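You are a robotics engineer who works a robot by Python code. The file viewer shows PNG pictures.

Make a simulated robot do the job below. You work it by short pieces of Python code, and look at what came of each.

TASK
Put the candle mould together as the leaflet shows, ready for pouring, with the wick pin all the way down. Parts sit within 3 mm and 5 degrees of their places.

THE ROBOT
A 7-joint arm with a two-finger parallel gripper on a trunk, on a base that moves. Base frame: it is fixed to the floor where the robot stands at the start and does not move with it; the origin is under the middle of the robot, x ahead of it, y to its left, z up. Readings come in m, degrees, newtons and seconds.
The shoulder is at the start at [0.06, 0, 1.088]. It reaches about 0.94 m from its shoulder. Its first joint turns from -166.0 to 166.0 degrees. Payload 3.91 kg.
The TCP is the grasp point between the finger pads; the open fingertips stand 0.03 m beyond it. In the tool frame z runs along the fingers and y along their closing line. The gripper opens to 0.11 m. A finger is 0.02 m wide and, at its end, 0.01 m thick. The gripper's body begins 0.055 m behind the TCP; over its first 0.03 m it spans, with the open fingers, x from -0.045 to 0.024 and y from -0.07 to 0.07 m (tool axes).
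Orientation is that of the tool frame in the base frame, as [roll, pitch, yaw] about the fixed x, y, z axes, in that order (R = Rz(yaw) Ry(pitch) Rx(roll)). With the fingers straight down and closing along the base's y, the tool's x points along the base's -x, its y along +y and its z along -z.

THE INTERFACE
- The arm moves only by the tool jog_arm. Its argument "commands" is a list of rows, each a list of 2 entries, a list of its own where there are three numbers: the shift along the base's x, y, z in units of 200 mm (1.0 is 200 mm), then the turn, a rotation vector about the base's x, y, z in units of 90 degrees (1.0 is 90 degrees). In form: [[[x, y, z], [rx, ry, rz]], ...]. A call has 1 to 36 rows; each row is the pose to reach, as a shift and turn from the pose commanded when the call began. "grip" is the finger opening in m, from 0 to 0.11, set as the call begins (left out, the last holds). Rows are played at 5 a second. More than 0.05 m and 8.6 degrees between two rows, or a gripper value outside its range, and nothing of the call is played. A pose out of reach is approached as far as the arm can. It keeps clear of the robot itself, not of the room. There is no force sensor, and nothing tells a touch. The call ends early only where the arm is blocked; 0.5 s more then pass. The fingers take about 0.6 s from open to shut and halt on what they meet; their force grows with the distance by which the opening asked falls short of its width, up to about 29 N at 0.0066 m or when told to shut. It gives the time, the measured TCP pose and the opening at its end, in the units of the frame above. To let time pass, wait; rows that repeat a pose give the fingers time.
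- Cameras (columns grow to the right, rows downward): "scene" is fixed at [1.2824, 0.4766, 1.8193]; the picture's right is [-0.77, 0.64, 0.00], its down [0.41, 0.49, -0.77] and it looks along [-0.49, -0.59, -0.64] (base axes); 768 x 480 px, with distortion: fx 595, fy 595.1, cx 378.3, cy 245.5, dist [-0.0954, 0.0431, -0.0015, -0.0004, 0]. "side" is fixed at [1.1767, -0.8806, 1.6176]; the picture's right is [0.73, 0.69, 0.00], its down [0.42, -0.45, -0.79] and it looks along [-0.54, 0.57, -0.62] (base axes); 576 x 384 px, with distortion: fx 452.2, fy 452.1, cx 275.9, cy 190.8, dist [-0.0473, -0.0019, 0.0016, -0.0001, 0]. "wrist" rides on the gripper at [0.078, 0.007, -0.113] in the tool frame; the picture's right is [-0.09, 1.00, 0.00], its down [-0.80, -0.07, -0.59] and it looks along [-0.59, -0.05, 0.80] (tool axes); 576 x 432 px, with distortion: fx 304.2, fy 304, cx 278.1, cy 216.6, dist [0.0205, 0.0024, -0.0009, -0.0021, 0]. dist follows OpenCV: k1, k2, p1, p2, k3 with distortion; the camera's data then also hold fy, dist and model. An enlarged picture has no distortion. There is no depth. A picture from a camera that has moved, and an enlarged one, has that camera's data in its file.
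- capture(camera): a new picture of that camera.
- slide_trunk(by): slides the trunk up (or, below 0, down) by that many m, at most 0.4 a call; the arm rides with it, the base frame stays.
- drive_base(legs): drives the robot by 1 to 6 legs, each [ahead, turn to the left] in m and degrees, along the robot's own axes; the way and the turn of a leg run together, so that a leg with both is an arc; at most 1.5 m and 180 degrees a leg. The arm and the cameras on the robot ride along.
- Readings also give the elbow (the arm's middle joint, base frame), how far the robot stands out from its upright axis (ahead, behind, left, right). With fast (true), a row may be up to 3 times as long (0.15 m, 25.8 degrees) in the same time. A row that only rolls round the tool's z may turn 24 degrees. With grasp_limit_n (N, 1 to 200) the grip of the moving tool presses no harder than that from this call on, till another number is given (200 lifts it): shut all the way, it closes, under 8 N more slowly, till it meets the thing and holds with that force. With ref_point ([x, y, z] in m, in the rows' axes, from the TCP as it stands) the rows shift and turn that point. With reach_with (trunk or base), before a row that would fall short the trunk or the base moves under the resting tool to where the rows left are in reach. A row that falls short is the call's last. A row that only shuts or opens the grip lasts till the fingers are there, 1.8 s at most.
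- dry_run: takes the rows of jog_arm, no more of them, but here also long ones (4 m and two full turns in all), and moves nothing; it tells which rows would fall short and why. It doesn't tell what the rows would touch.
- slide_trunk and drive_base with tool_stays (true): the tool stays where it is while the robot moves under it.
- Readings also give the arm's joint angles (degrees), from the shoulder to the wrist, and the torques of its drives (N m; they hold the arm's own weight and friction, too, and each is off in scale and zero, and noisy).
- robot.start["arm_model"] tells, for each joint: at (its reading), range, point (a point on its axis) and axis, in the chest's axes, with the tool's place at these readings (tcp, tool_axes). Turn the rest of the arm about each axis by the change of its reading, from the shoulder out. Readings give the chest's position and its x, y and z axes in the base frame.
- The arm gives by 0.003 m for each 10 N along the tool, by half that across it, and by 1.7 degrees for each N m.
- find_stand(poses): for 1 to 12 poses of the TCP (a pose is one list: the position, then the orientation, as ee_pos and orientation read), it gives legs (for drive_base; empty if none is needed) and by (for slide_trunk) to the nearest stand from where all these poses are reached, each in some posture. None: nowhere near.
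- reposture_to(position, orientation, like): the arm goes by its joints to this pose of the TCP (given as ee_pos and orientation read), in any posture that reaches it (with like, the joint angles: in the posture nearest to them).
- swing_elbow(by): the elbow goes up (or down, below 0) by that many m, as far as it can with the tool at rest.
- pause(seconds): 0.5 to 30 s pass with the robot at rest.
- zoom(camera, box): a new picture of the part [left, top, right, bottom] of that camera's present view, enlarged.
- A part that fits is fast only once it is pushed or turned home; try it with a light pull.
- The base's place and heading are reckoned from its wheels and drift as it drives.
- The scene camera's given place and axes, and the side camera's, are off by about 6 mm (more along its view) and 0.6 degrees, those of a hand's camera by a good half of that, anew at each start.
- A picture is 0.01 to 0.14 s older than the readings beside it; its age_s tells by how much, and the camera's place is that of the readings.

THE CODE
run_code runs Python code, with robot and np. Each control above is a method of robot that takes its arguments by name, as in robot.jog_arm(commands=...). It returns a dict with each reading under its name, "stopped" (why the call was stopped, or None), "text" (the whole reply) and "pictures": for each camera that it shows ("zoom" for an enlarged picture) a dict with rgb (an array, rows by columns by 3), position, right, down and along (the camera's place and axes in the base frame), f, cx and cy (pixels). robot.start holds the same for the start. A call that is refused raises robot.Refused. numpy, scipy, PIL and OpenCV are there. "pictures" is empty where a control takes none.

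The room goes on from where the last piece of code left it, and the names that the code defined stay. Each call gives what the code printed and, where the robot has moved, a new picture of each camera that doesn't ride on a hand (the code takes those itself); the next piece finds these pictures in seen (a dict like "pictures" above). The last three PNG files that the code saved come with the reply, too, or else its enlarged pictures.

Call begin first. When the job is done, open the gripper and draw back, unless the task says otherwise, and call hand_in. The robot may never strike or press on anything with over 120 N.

Request:
begin()

```text
The code runs in /workdir/runs/start0.
time_s: 0.0
ee_pos: [0.1586, -0.2923, 1.1658]
orientation: [180.0, 0.0, -180.0]
opening: 0.11
joint angles: [15.8, -15.8, -46.1, 122.4, -12.1, 69.2, -56.4]
joint torques: [-0.59, -0.9, 2.1, -7.12, -0.04, 0.05, 0.06]
elbow: [-0.0218, -0.0066, 1.4628]
trunk travel left (down, up): [-0.533, 0.077]
robot x, y, heading: [-0.001, -0.0027, 0.2]
stands out: [0.25, 0.25, 0.258, 0.363]
chest position: [0.0012, 0.0009, 1.0884]
chest axes: [[1.0, 0.0, 0.0], [0.0, 1.0, 0.0], [0.0, 0.0, 1.0]]
at 0 s; pictures: scene, side
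```

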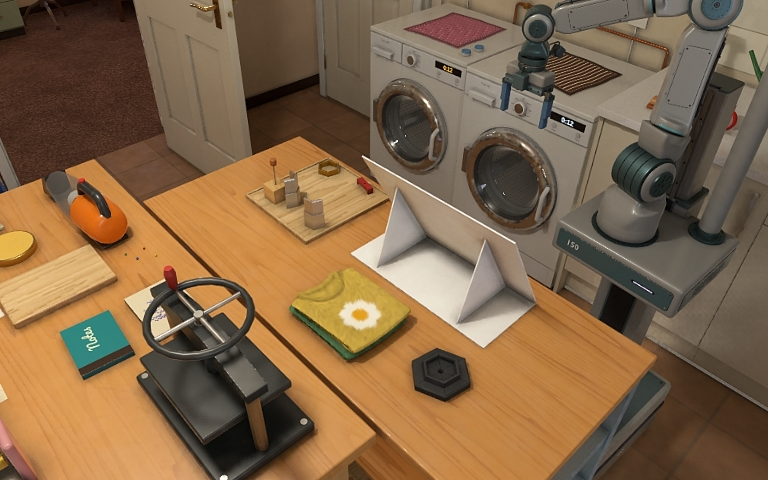

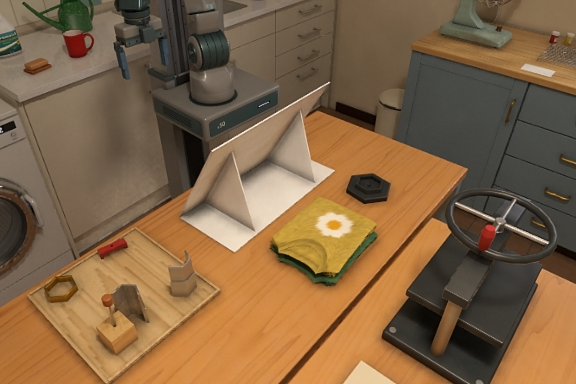

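```python
import json
from PIL import Image
print({k:v for k,v in robot.start.items() if k!='pictures'})
r=robot.capture(camera='wrist')
p=r['pictures']['wrist']
print({k:v for k,v in p.items() if k!='rgb'})
Image.fromarray(p['rgb']).save('w0.png')
z=robot.zoom(camera='scene',box=[240,140,400,250])
Image.fromarray(z['pictures']['zoom']['rgb']).save('z0.png')
print({k:v for k,v in z['pictures']['zoom'].items() if k!='rgb'})
z=robot.zoom(camera='side',box=[20,220,230,384])
Image.fromarray(z['pictures']['zoom']['rgb']).save('z1.png')
```

```text
{'stopped': None, 'text': 'time_s: 0.0\nee_pos: [0.1586, -0.2923, 1.1658]\norientation: [180.0, 0.0, -180.0]\nopening: 0.11\njoint angles: [15.8, -15.8, -46.1, 122.4, -12.1, 69.2, -56.4]\njoint torques: [-0.59, -0.9, 2.1, -7.12, -0.04, 0.05, 0.06]\nelbow: [-0.0218, -0.0066, 1.4628]\ntrunk travel left (down, up): [-0.533, 0.077]\nrobot x, y, heading: [-0.001, -0.0027, 0.2]\nstands out: [0.25, 0.25, 0.258, 0.363]\nchest position: [0.0012, 0.0009, 1.0884]\nchest axes: [[1.0, 0.0, 0.0], [0.0, 1.0, 0.0], [0.0, 0.0, 1.0]]', 'time_s': 0.0, 'ee_pos': [0.1586, -0.2923, 1.1658], 'orientation': [180.0, 0.0, -180.0], 'opening': 0.11, 'joint angles': [15.8, -15.8, -46.1, 122.4, -12.1, 69.2, -56.4], 'joint torques': [-0.59, -0.9, 2.1, -7.12, -0.04, 0.05, 0.06], 'elbow': [-0.0218, -0.0066, 1.4628], 'trunk travel left (down, up)': [-0.533, 0.077], 'robot x, y, heading': [-0.001, -0.0027, 0.2], 'stands out': [0.25, 0.25, 0.258, 0.363], 'chest position': [0.0012, 0.0009, 1.0884], 'chest axes': [[1.0, 0.0, 0.0], [0.0, 1.0, 0.0], [0.0, 0.0, 1.0]], 'arm_model': {'at': [15.82, -15.83, -46.11, 122.4, -12.14, 69.16, -56.45], 'range': [[-164.0, 164.0], [-84.0, 118.0], [-147.0, 147.0], [2.0, 147.0], [-164.0, 164.0], [-115.0, 115.0], [-172.0, 172.0]], 'point':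 [[0.06, 0.0, -0.16], [0.06, 0.0, 0.0], [0.0301, 0.0085, 0.1097], [-0.0229, -0.0048, 0.3728], [0.0356, -0.1074, 0.3674], [0.1585, -0.2928, 0.2827], [0.1585, -0.2928, 0.2127]], 'axis': [[0.0, 0.0, -1.0], [0.2726, 0.9621, 0.0], [-0.2624, 0.0744, 0.9621], [0.8561, 0.4779, 0.1966], [0.5165, -0.7788, -0.3559], [0.8334, 0.5527, 0.0], [-0.0001, 0.0001, -1.0]], 'slides': [False, False, False, False, False, False, False], 'tcp': [0.1585, -0.2928, 0.0777], 'tool_axes': [[-1.0, 0.0, 0.0001], [0.0, 1.0, 0.0001], [-0.0001, 0.0001, -1.0]]}}
{'position': array([ 0.0807, -0.2853,  1.2793]), 'right': array([0.0896, 0.996 , 0.    ]), 'down': array([ 0.8014, -0.0721,  0.5938]), 'along': array([ 0.5914, -0.0532, -0.8046]), 'f': 304.2, 'cx': 278.1, 'cy': 216.6, 'fy': 304.0, 'dist': array([ 0.0205,  0.0024, -0.0009, -0.0021,  0.    ]), 'model': 'radial', 'age_s': 0.112}
{'position': array([1.2824, 0.4766, 1.8193]), 'right': array([-0.7719,  0.6357,  0.    ]), 'down': array([ 0.4063,  0.4933, -0.7691]), 'along': array([-0.4889, -0.5937, -0.6391]), 'f': 2579.3, 'cx': 638.6, 'cy': 460.1, 'age_s': 0.132}
at 0 s; pictures: w0.png, z0.png, z1.png
```

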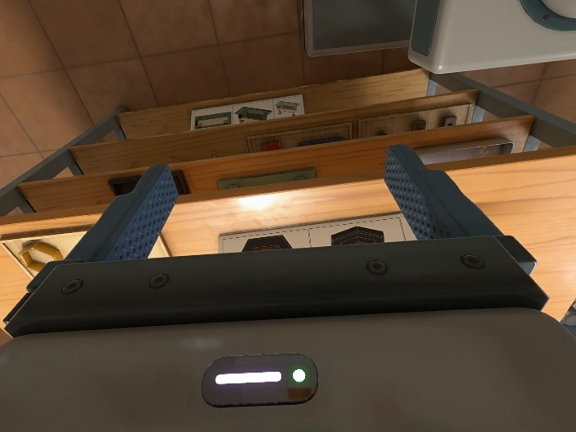

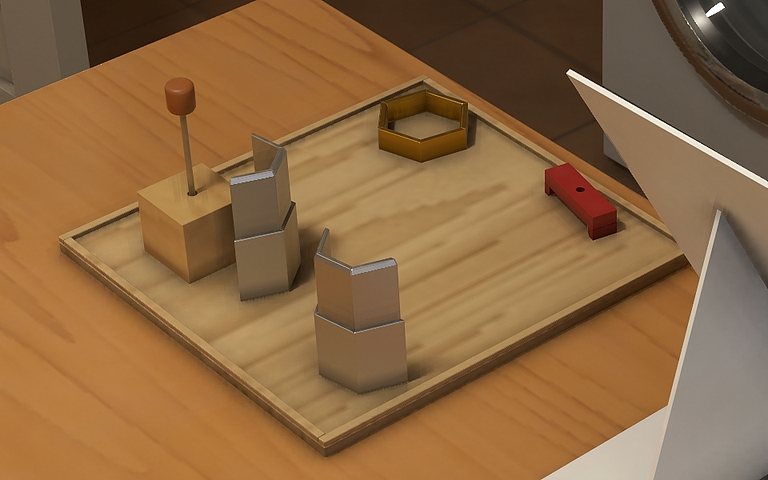

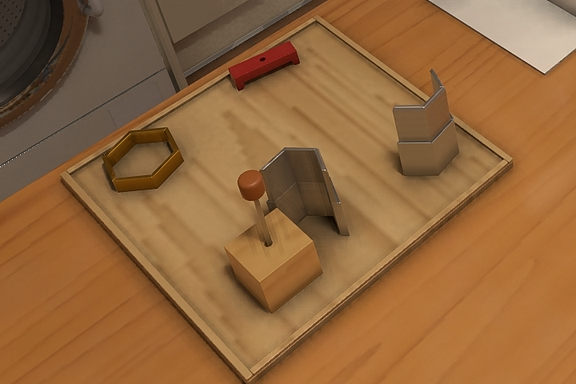

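```python
import cv2
from scipy.spatial.transform import Rotation as Rot
def camR(p): return np.array([p['right'],p['down'],p['along']],float)
def K_(p): return np.array([[p['f'],0,p['cx']],[0,p.get('fy',p['f']),p['cy']],[0,0,1.]])
def D_(p): return np.array(p.get('dist',np.zeros(5)),float) if p.get('dist') is not None else np.zeros(5)
def ray(p,uv):
    n=cv2.undistortPoints(np.array(uv,float).reshape(-1,1,2),K_(p),D_(p)).reshape(-1,2)[0]
    d=camR(p).T@np.array([n[0],n[1],1.]); return np.array(p['position'],float),d/np.linalg.norm(d)
def proj(p,X):
    X=np.atleast_2d(np.array(X,float)); c=(X-np.array(p['position']))@camR(p).T
    uv,_=cv2.projectPoints(c.reshape(-1,1,3),np.zeros(3),np.zeros(3),K_(p),D_(p)); return uv.reshape(-1,2)
def onz(p,uv,z):
    o,d=ray(p,uv); return o+d*(z-o[2])/d[2]
def tri(*obs):
    A=np.zeros((3,3));b=np.zeros(3);rs=[]
    for p,uv in obs:
        o,d=ray(p,uv);M=np.eye(3)-np.outer(d,d);A+=M;b+=M@o;rs.append((o,M))
    X=np.linalg.solve(A,b); return X,[float(np.linalg.norm(M@(X-o))) for o,M in rs]
np.set_printoptions(precision=4,suppress=True,linewidth=150)
S=robot.start['pictures']['scene'];D=robot.start['pictures']['side']
for n,a,b in [('leaf top -y',(363,156),(211,150)),('leaf top +y',(515,243),(328,83)),('leaf foot far -y',(351,254),(235,251)),('leaf foot far +y',(484,347),(335,170)),('leaf foot near +y',(536,302),(310,155)),
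 ('base',(441,370),(368,184)),('pin knob',(273,161),(107,299)),('ring',(329,166),(61,288)),('bridge',(365,183),(112,245)),('tray c',(307,243),(220,292)),('tray c2',(247,194),(108,383)),('tray c3',(333,156),(27,295)),('table',(657,357),(317,110))]:
    print(n,*tri((S,a),(D,b)))
z=robot.zoom(camera='scene',box=[400,335,490,410]); Image.fromarray(z['pictures']['zoom']['rgb']).save('z0.png')
z=robot.zoom(camera='side',box=[330,160,410,215]); Image.fromarray(z['pictures']['zoom']['rgb']).save('z1.png')
```

```text
leaf top -y [ 0.5792 -0.4273  1.132 ] [0.004827156024764427, 0.0048271560247644466]
leaf top +y [ 0.5461 -0.016   1.1251] [0.004195642474739232, 0.004195642474739033]
leaf foot far -y [ 0.6237 -0.4214  0.8761] [0.007573214298879397, 0.007573214298879507]
leaf foot far +y [ 0.5911 -0.0107  0.8726] [0.005923881267286639, 0.005923881267286687]
leaf foot near +y [ 0.4676 -0.0021  0.895 ] [0.026523486990004765, 0.026523486990004633]
base [ 0.7076 -0.0181  0.886 ] [0.008152821579137192, 0.008152821579136996]
pin knob [ 0.6444 -0.7254  1.0041] [0.005808619922544518, 0.005808619922544551]
ring [ 0.4555 -0.7494  0.8991] [0.0033489383869103454, 0.003348938386910219]
bridge [ 0.429  -0.6131  0.9019] [0.006044983443661636, 0.00604498344366161]
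tray c [ 0.6861 -0.5222  0.8775] [0.005777711418064578, 0.005777711418064678]
tray c2 [ 0.7033 -0.7896  0.8901] [0.0050023310574005015, 0.00500233105740031]
tray c3 [ 0.4033 -0.8048  0.8843] [0.0009064470149820461, 0.000906447014982169]
table [0.3235 0.2395 0.8647] [0.008102622474867604, 0.008102622474867573]
at 0 s; pictures: z0.png, z1.png
```

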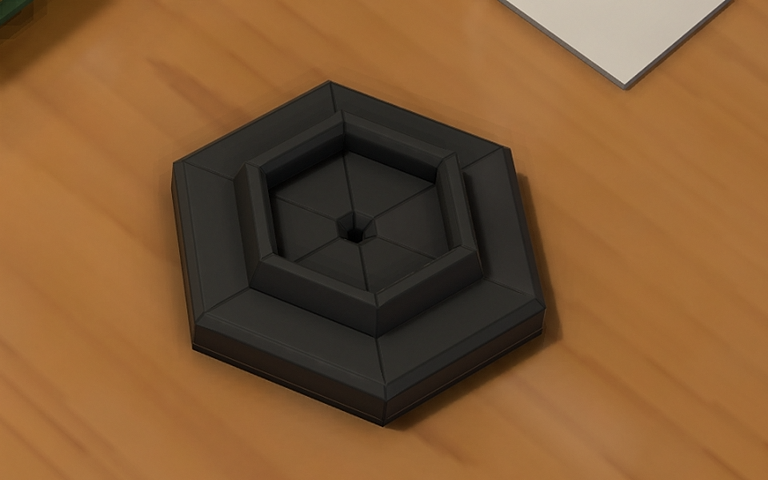

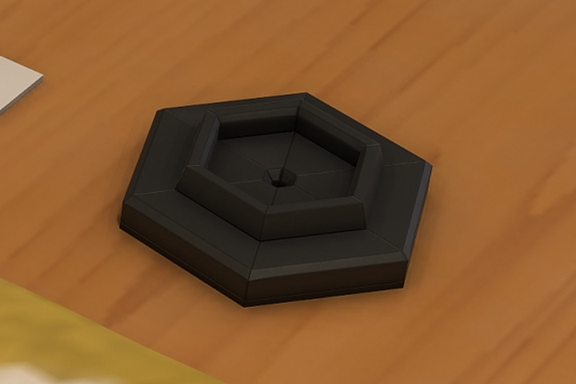

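```python
ST={'pos':np.array(robot.start['ee_pos']),'R':Rot.from_euler('xyz',robot.start['orientation'],degrees=True),'last':robot.start}
CMD={'pos':ST['pos'].copy(),'R':ST['R']}
def upd(r,sync=False):
    ST['pos']=np.array(r['ee_pos']);ST['R']=Rot.from_euler('xyz',r['orientation'],degrees=True);ST['last']=r
    if sync: CMD['pos']=ST['pos'].copy();CMD['R']=ST['R']
def show(r):
    print('t',r['time_s'],'pos',r['ee_pos'],'ori',r['orientation'],'open',r['opening'],'stop',r['stopped'],'\n  q',r['joint angles'],'tau',r['joint torques'],'elbow',r['elbow'],'chest',r['chest position'])
RD=Rot.from_euler('xyz',[180,0,-180],degrees=True)
def Rtool(yaw=0,tilt=0):
    # fingers down, closing along y at yaw 0; tilt>0 leans the fingers forward (toward yaw direction)
    return Rot.from_euler('z',yaw,degrees=True)*Rot.from_euler('y',-tilt,degrees=True)*RD
def rows_to(pos,R,step=0.035,astep=7.0,p0=None,R0=None):
    p0=CMD['pos'] if p0 is None else p0; R0=CMD['R'] if R0 is None else R0
    dp=np.array(pos)-p0; rv=(R*R0.inv()).as_rotvec()
    n=max(1,int(np.ceil(max(np.linalg.norm(dp)/step,np.degrees(np.linalg.norm(rv))/astep))))
    return [(p0+dp*i/n,Rot.from_rotvec(rv*i/n)*R0) for i in range(1,n+1)]
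def enc(poses):
    return [[((p-CMD['pos'])/0.2).tolist(),(np.degrees((R*CMD['R'].inv()).as_rotvec())/90).tolist()] for p,R in poses]
def play(poses,quiet=False,**kw):
    for i in range(0,len(poses),36):
        ch=poses[i:i+36]
        r=robot.jog_arm(commands=enc(ch),**kw); upd(r)
        CMD['pos']=np.array(ch[-1][0]);CMD['R']=ch[-1][1]
        if r['stopped']:
            print('STOPPED',r['text']); upd(r,True); break
    if not quiet: show(r)
    return r
def goto(pos=None,R=None,step=0.035,astep=7.0,hold=0,**kw):
    pos=CMD['pos'] if pos is None else np.array(pos,float); R=CMD['R'] if R is None else R
    ps=rows_to(pos,R,step,astep); ps+= [ps[-1]]*hold
    return play(ps,**kw)
def dry(pos,R):
    r=robot.dry_run(commands=enc([(np.array(pos,float),R)])); print(r['text']); return r
def cap(name=None,cam='wrist',rot=False,scale=1):
    p=robot.capture(camera=cam)['pictures'][cam]
    if name:
        im=Image.fromarray(p['rgb'])
        if scale!=1: im=im.resize((int(im.width*scale),int(im.height*scale)),Image.LANCZOS)
        (im.rotate(180) if rot else im).save(name)
    return p
def zoom(cam,box,name=None,rot=False):
    p=robot.zoom(camera=cam,box=[int(round(b)) for b in box])['pictures']['zoom']
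    if name:
        im=Image.fromarray(p['rgb']); (im.rotate(180) if rot else im).save(name)
    return p
dry([0.27,-0.25,1.17],Rtool(4,42))
```

```text
every row is in reach
at 0 s; pictures: scene, side
```

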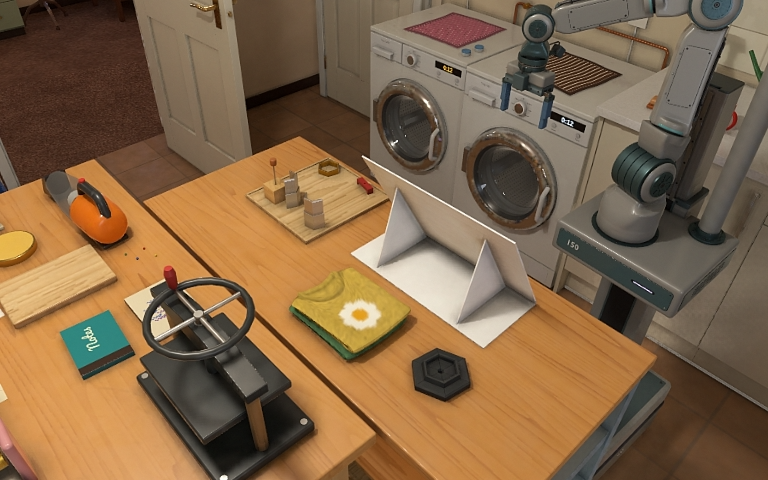

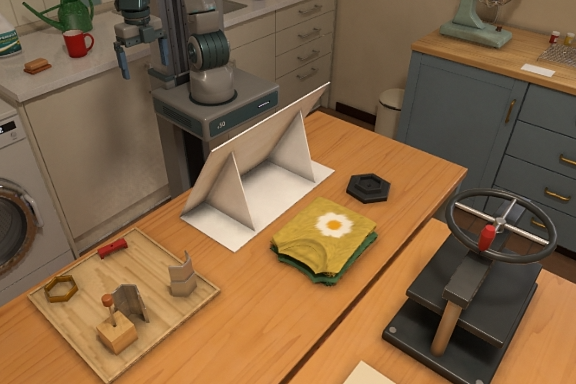

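```python
goto([0.27,-0.25,1.17],Rtool(4,42))
p=cap('w0.png',rot=True,scale=1.5)
```

```text
t 1.9 pos [0.2716, -0.2514, 1.1696] ori [179.8, 41.9, -175.9] open 0.11 stop None 
  q [-1.1, -30.7, -55.8, 133.6, 15.6, 42.9, -69.3] tau [-0.57, 3.54, 3.27, -6.79, 0.47, -0.24, 0.06] elbow [-0.1168, -0.0323, 1.4252] chest [0.0014, 0.0008, 1.0884]
at 2 s; pictures: scene, side, w0.png
```

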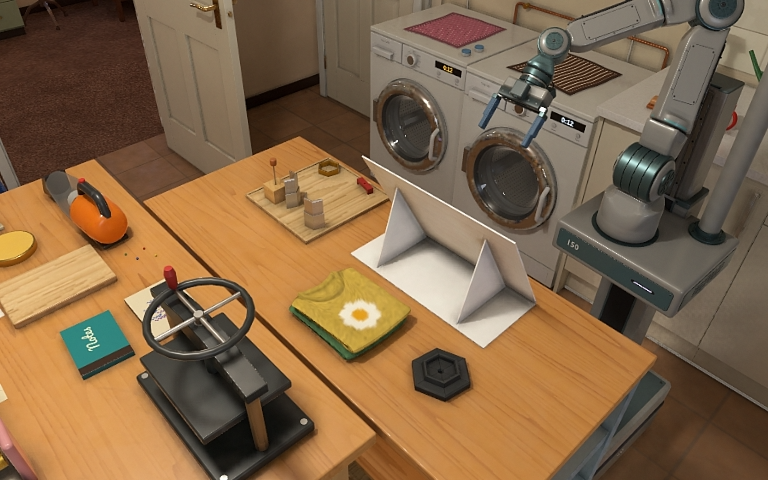

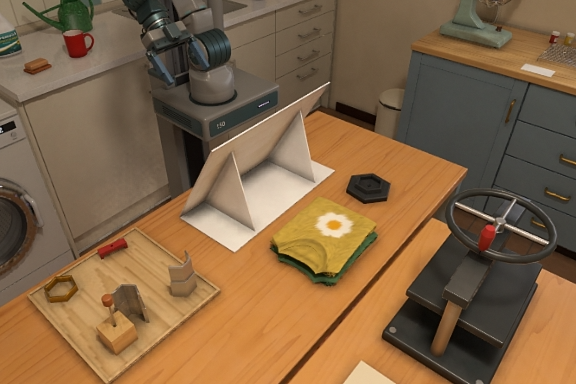

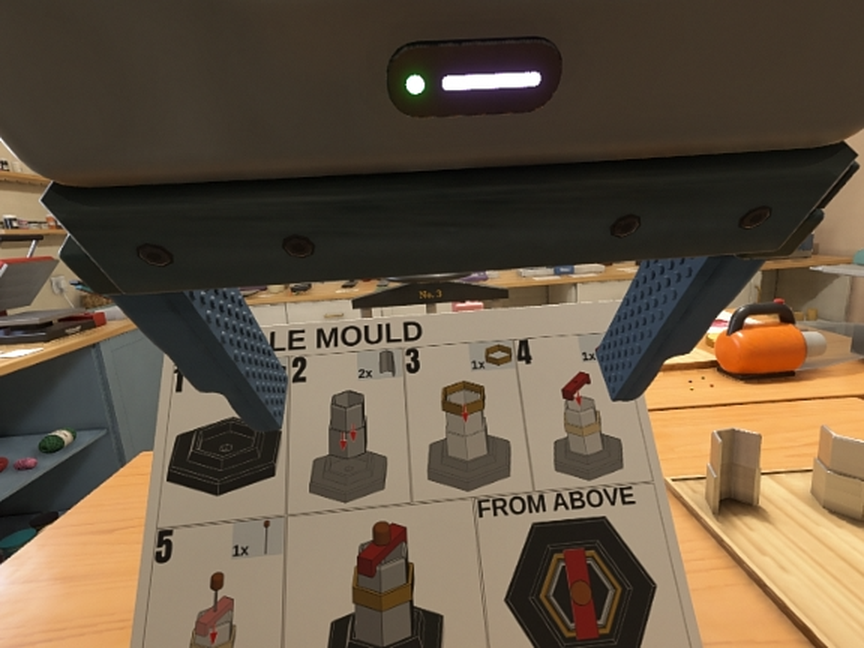

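```python
goto([0.27,-0.25,1.15],Rtool(4,30))
p=cap('w0.png',rot=True,scale=1.5)
```

```text
t 2.8 pos [0.2701, -0.2523, 1.1505] ori [-179.9, 30.1, -175.8] open 0.11 stop None 
  q [2.4, -22.8, -51.4, 131.7, 10.3, 46.9, -64.3] tau [-0.21, 0.66, 2.89, -6.72, 0.3, -0.16, 0.16] elbow [-0.0688, -0.025, 1.4451] chest [0.0011, 0.0009, 1.0883]
at 3 s; pictures: scene, side, w0.png
```

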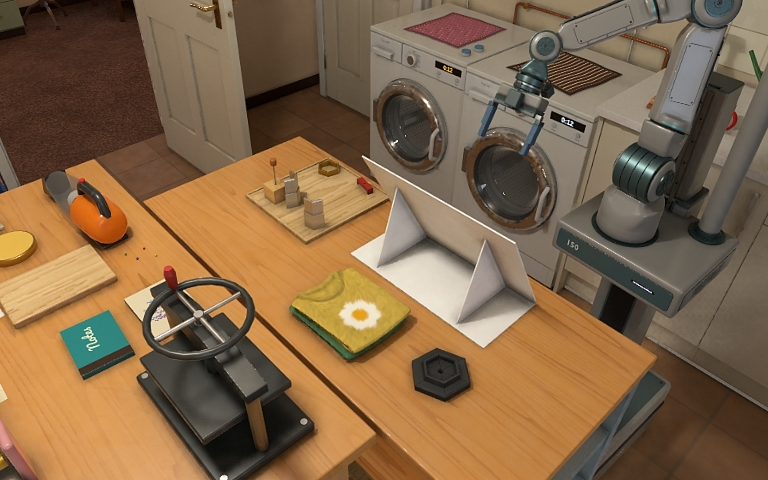

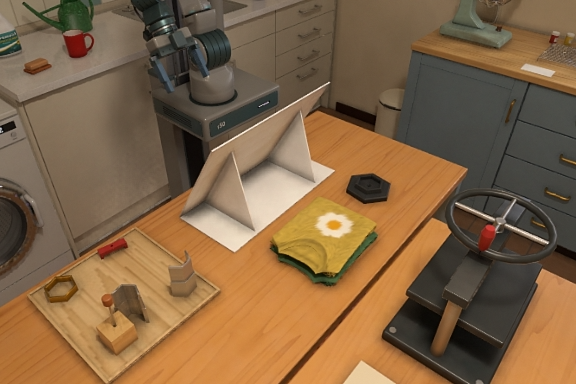

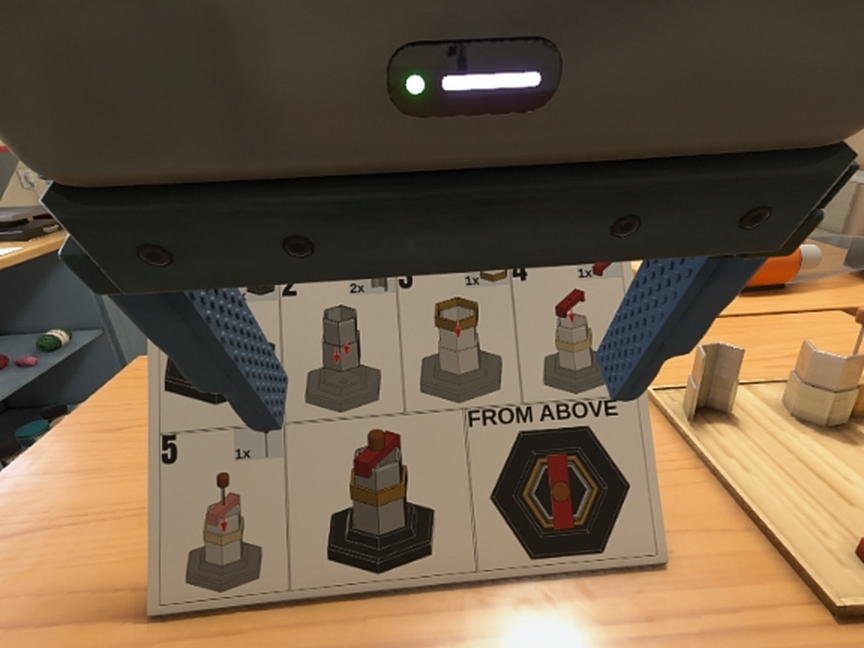

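```python
zoom('wrist',[145,50,270,165],'z0.png',True)
zoom('wrist',[255,40,395,160],'z1.png',True)
zoom('wrist',[165,150,395,255],'z2.png',True)
```

```text
at 3 s; pictures: z0.png, z1.png, z2.png
```

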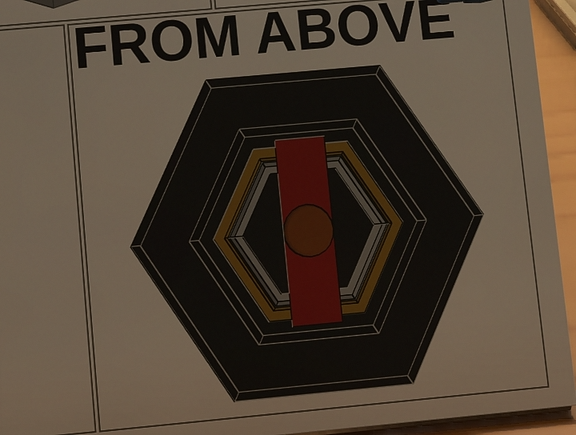

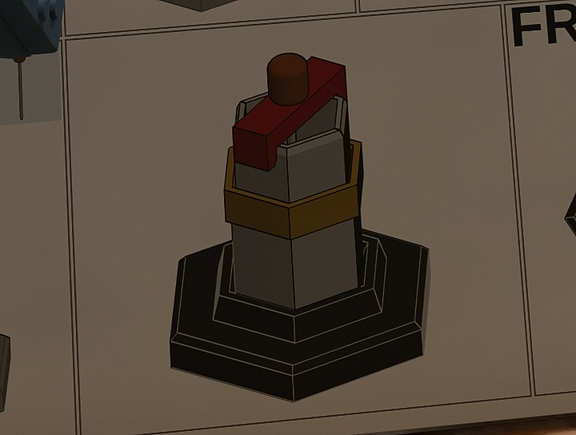

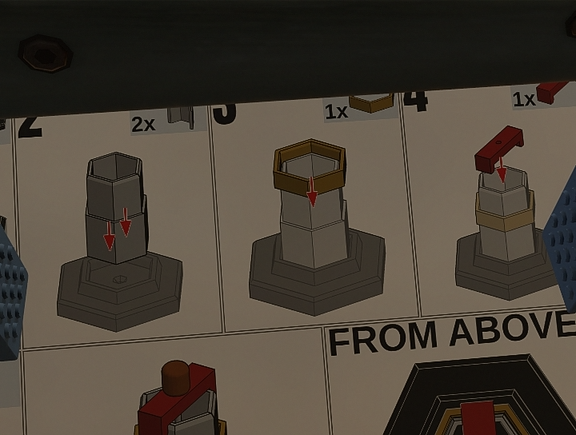

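```python
from PIL import ImageEnhance
def zoomb(cam,box,name,rot=False,gamma=0.6,scale=1.5):
    p=robot.zoom(camera=cam,box=[int(round(b)) for b in box])['pictures']['zoom']
    a=(255*(p['rgb']/255.)**gamma).astype(np.uint8)
    im=Image.fromarray(a); im=im.resize((int(im.width*scale),int(im.height*scale)),Image.LANCZOS)
    (im.rotate(180) if rot else im).save(name); return p
zoomb('wrist',[165,72,245,136],'z0.png',True)
zoomb('wrist',[283,85,363,150],'z1.png',True)
zoomb('wrist',[305,165,395,235],'z2.png',True)
```

```text
at 3 s; pictures: z0.png, z1.png, z2.png
```

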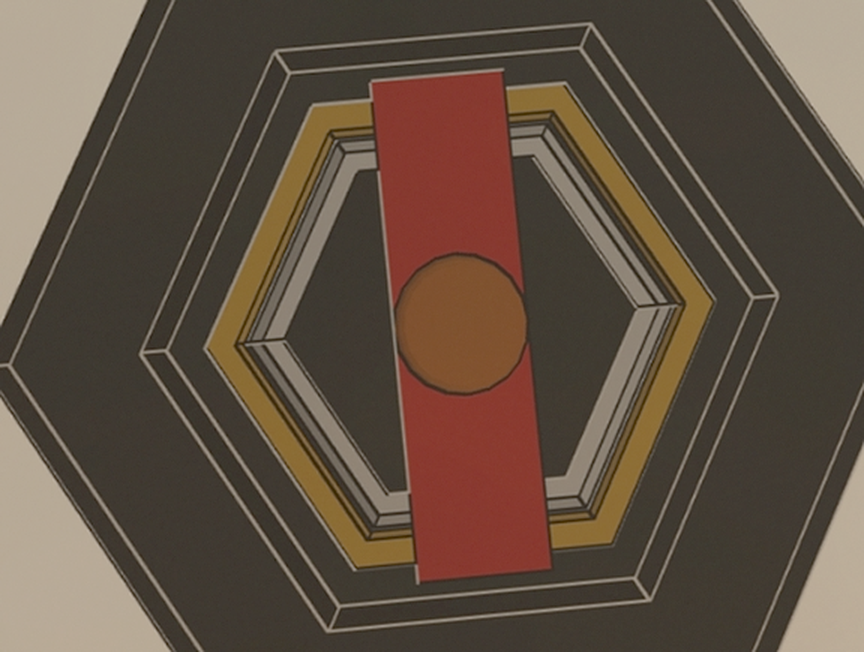

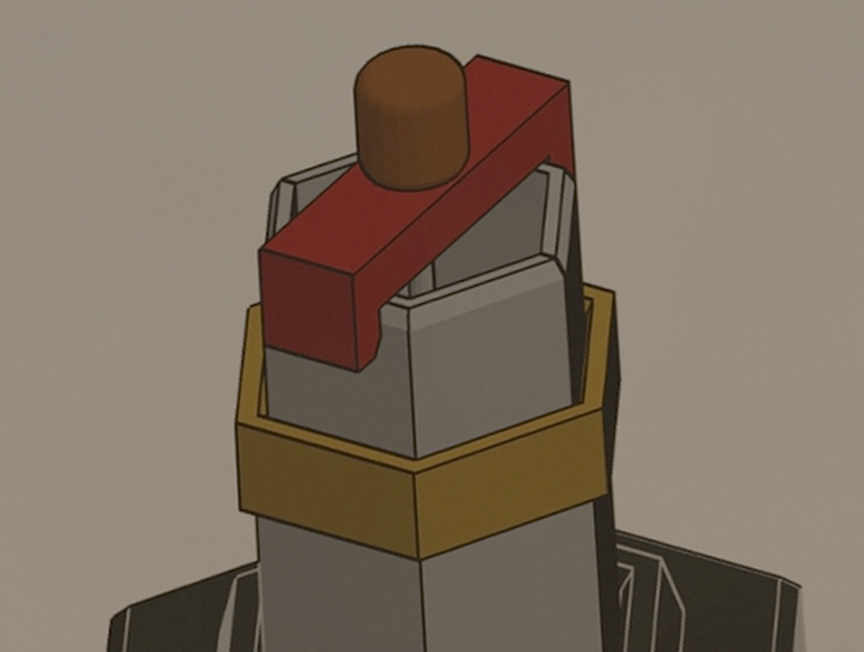

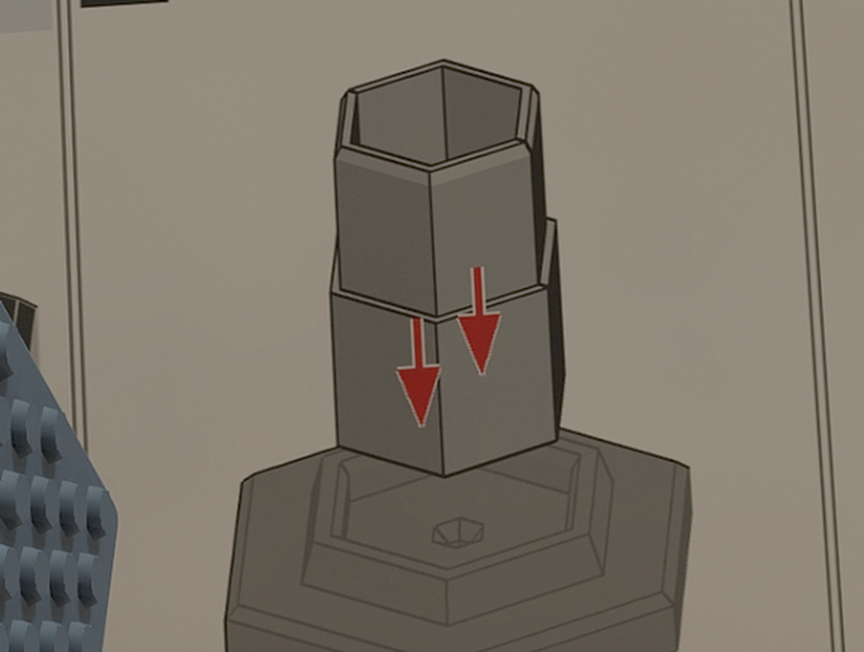

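```python
zoomb('wrist',[370,25,490,150],'z0.png',True,scale=1.2)
goto([0.27,-0.22,1.17],Rtool(4,50))
zoomb('wrist',[270,20,480,190],'z1.png',True,scale=1.5)
zoomb('wrist',[110,20,320,190],'z2.png',True,scale=1.5)
```

```text
t 4.4 pos [0.2712, -0.2215, 1.1696] ori [180.0, 50.0, -176.0] open 0.11 stop None 
  q [9.5, -31.5, -49.5, 140.5, 32.2, 40.5, -84.8] tau [-0.18, 3.11, 3.1, -6.98, 0.52, 0.08, 0.14] elbow [-0.1184, 0.0015, 1.4267] chest [0.0015, 0.0008, 1.0888]
at 4 s; pictures: scene, side, z0.png, z1.png, z2.png
```

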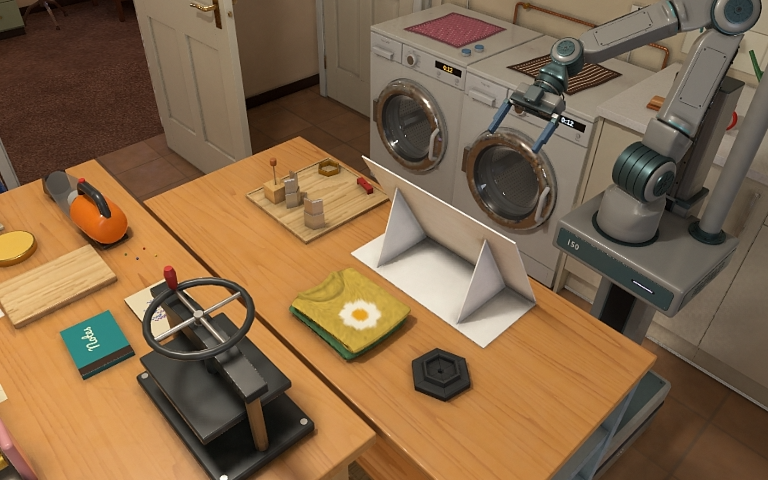

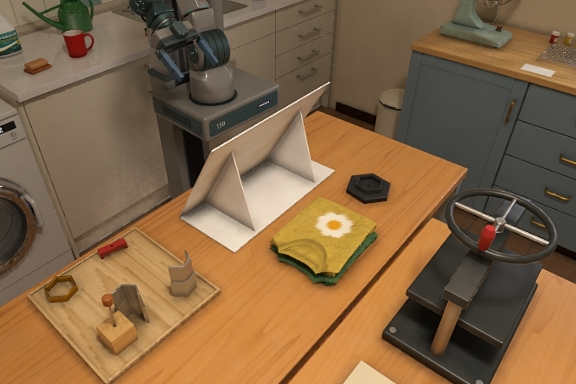

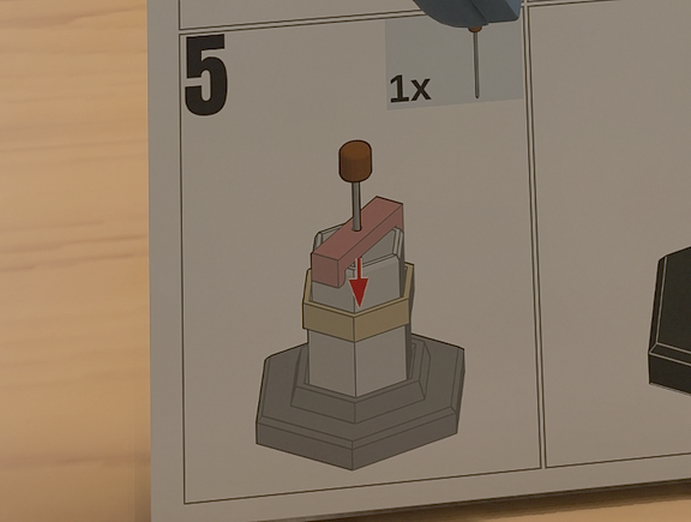

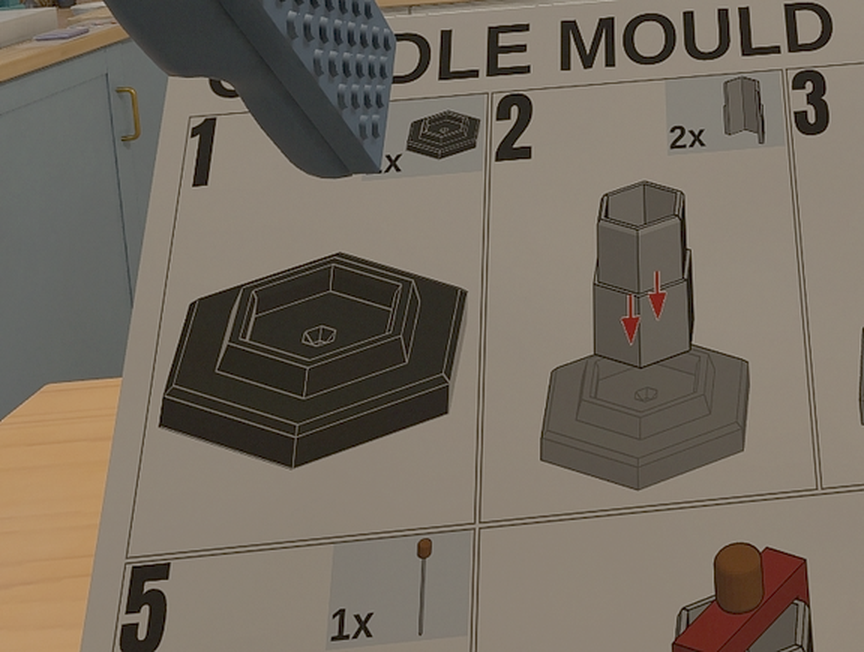

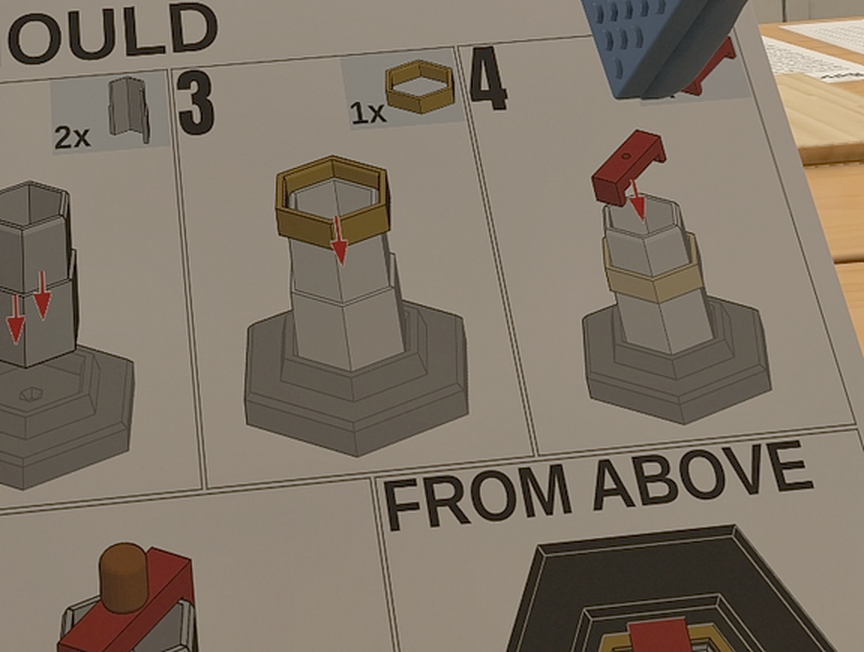

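```python
poses=[[0.708,-0.018,0.96,180,0,180],[0.708,-0.018,1.15,180,0,180],[0.644,-0.725,1.0,180,0,180],[0.644,-0.725,1.15,180,0,180],[0.455,-0.75,0.9,180,0,180],[0.43,-0.61,0.9,180,0,180],[0.66,-0.56,0.95,180,0,180]]
r=robot.find_stand(poses=poses); print(r['text'])
for n,a,b in [('table c -y near',(300,137),None),('table c -y far',(145,202),None),('table c +y near',(657,357),None)]:
    print(n,onz(S,a,0.87))
for uv in [(317,110),(0,300),(466,170),(150,210)]: print('side',uv,onz(D,uv,0.87))
for uv in [(560,291),(590,310),(700,366),(768,400)]: print('floor',uv,onz(S,uv,0.0))
for uv in [(40,95),(140,55),(335,3)]: print('counter',uv,onz(D,uv,0.9))
for uv in [(100,245),(170,195),(300,110)]: print('floor side',uv,onz(D,uv,0.0))
zoomb('scene',[520,200,768,480],'z0.png',scale=1.5)
zoomb('side',[0,0,350,280],'z1.png',scale=1.5)
```

```text
legs: None
by: None
table c -y near [ 0.4037 -0.9862  0.87  ]
table c -y far [ 0.9367 -0.9628  0.87  ]
table c +y near [0.3402 0.2427 0.87  ]
side (317, 110) [0.3173 0.2397 0.87  ]
side (0, 300) [ 0.3585 -0.8491  0.87  ]
side (466, 170) [0.8552 0.256  0.87  ]
side (150, 210) [ 0.3456 -0.466   0.87  ]
floor (560, 291) [-0.5289 -0.4596  0.    ]
floor (590, 310) [-0.5339 -0.303   0.    ]
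floor (700, 366) [-0.6143  0.1667  0.    ]
floor (768, 400) [-0.6609  0.4211 -0.    ]
counter (40, 95) [-0.4498 -0.3916  0.9   ]
counter (140, 55) [-0.5033  0.0659  0.9   ]
counter (335, 3) [-0.3709  1.2421  0.9   ]
floor side (100, 245) [-0.5775 -0.3155  0.    ]
floor side (170, 195) [-0.6491  0.1719  0.    ]
floor side (300, 110) [-0.7755  1.4554  0.    ]
at 4 s; pictures: scene, side, z0.png, z1.png
```

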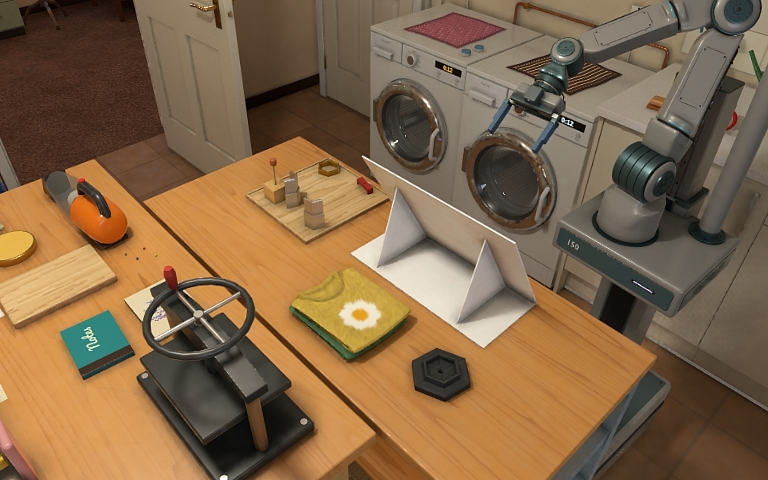

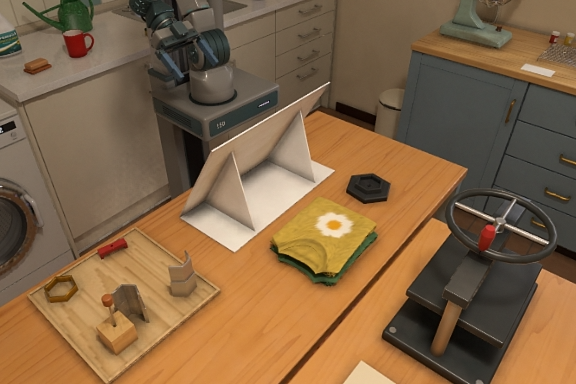

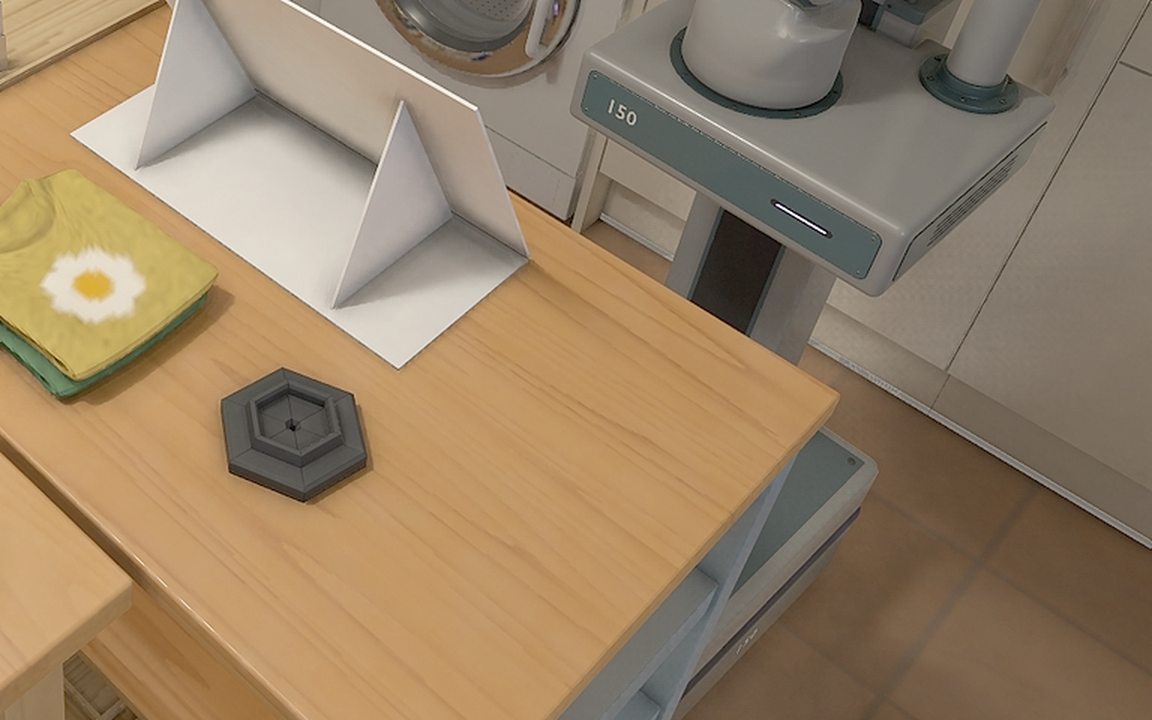

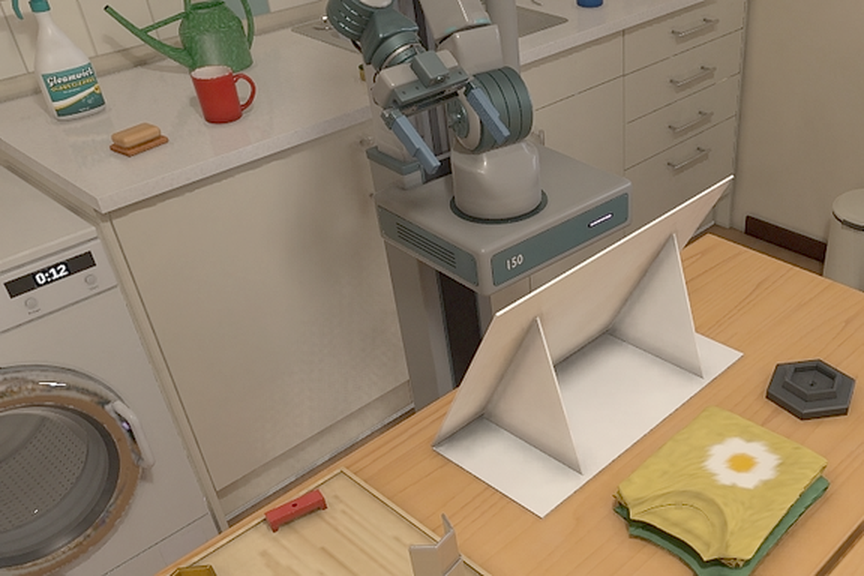

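```python
for sub in ([0,2],[0,1],[2,3],[4,5],[0,4,5],[0,2,6],[0,1,2,3]):
    r=robot.find_stand(poses=[poses[i] for i in sub]); print(sub,r['text'].replace('\n',' '))
for uv in [(598,121),(466,72),(371,27)]: print('washer top',uv,onz(S,uv,0.85))
print(tri((S,(598,121)),(D,(38,98))))
print(tri((S,(543,205)),(D,(57,187))))
print(tri((S,(599,113)),(D,(41,88))))
print(ST['last']['text'])
```

```text
[0, 2] legs: [[0.0, -76.0], [0.3092, 0.0], [0.0, 76.0]] by: 0.0
[0, 1] legs: [[0.0, -45.0], [0.1061, 0.0], [0.0, 45.0]] by: 0.0
[2, 3] legs: [[0.0, -82.9], [0.6047, 0.0], [0.0, 82.9]] by: 0.0
[4, 5] legs: [[0.0, -76.0], [0.3092, 0.0], [0.0, 76.0]] by: 0.0
[0, 4, 5] legs: [[0.0, -71.6], [0.2372, 0.0], [0.0, 71.6]] by: 0.0
[0, 2, 6] legs: [[0.0, -76.0], [0.3092, 0.0], [0.0, 76.0]] by: 0.0
[0, 1, 2, 3] legs: None by: None
washer top (598, 121) [-0.4794 -0.4602  0.85  ]
washer top (466, 72) [-0.4152 -1.0355  0.85  ]
washer top (371, 27) [-0.4446 -1.6738  0.85  ]
(array([-0.3966, -0.4151,  0.9058]), [0.009028833028334293, 0.009028833028334179])
(array([-0.2875, -0.4827,  0.5928]), [0.024519756833008544, 0.02451975683300835])
(array([-0.368 , -0.4034,  0.9487]), [0.008905013735425217, 0.008905013735425365])
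time_s: 4.4
ee_pos: [0.2712, -0.2215, 1.1696]
orientation: [180.0, 50.0, -176.0]
opening: 0.11
joint angles: [9.5, -31.5, -49.5, 140.5, 32.2, 40.5, -84.8]
joint torques: [-0.18, 3.11, 3.1, -6.98, 0.52, 0.08, 0.14]
elbow: [-0.1184, 0.0015, 1.4267]
joints allow a turn about the tool's z of: [280.0, 0.0]
trunk travel left (down, up): [-0.533, 0.077]
robot x, y, heading: [-0.001, -0.0027, 0.2]
stands out: [0.304, 0.25, 0.258, 0.295]
chest position: [0.0015, 0.0008, 1.0888]
chest axes: [[1.0, 0.0, -0.0003], [0.0, 1.0, 0.0001], [0.0003, -0.0001, 1.0]]
at 4 s; pictures: scene, side
```

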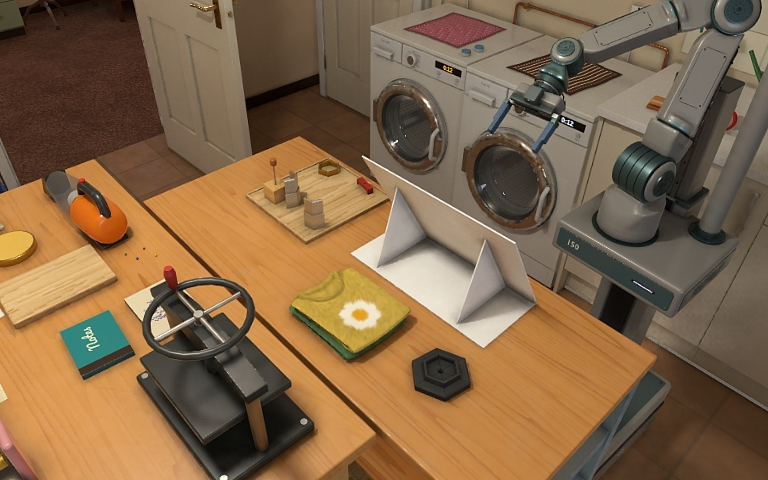

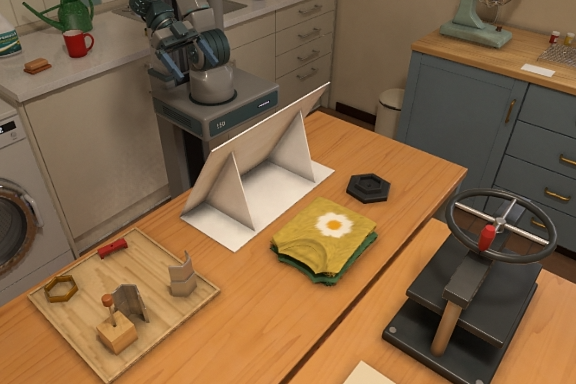

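```python
goto([0.20,-0.36,1.17],Rtool(0,-15))
pa=cap('w0.png',scale=1.5)
goto([0.05,-0.40,1.17],Rtool(-40,-15))
pb=cap('w1.png',scale=1.5)
goto([-0.03,-0.40,1.17],Rtool(-100,-10))
pc=cap('w2.png',scale=1.5)
```

```text
t 6.9 pos [0.1997, -0.3613, 1.17] ori [179.8, -14.9, -179.8] open 0.11 stop None 
  q [22.9, 6.5, -42.0, 107.1, -9.6, 74.8, -62.2] tau [-1.16, -8.6, -0.75, -6.87, -0.36, 0.08, 0.11] elbow [0.1156, -0.0505, 1.4612] chest [0.001, 0.0009, 1.0888]
t 8.8 pos [0.0502, -0.3993, 1.1697] ori [179.9, -15.1, 139.9] open 0.11 stop None 
  q [39.9, 13.6, -53.9, 102.4, -1.3, 78.6, -53.5] tau [-0.01, -9.39, -1.43, -7.1, -0.33, 0.29, 0.09] elbow [0.1238, -0.0964, 1.4508] chest [0.0011, 0.0009, 1.0888]
t 11.1 pos [-0.0308, -0.4017, 1.1718] ori [179.8, -10.1, 80.1] open 0.11 stop None 
  q [49.7, 19.9, -66.2, 99.6, 15.6, 82.5, -19.7] tau [-0.21, -9.47, -2.39, -6.32, -0.11, 0.16, 0.07] elbow [0.126, -0.1322, 1.4386] chest [0.0011, 0.001, 1.0881]
at 11 s; pictures: scene, side, w0.png, w1.png, w2.png
```

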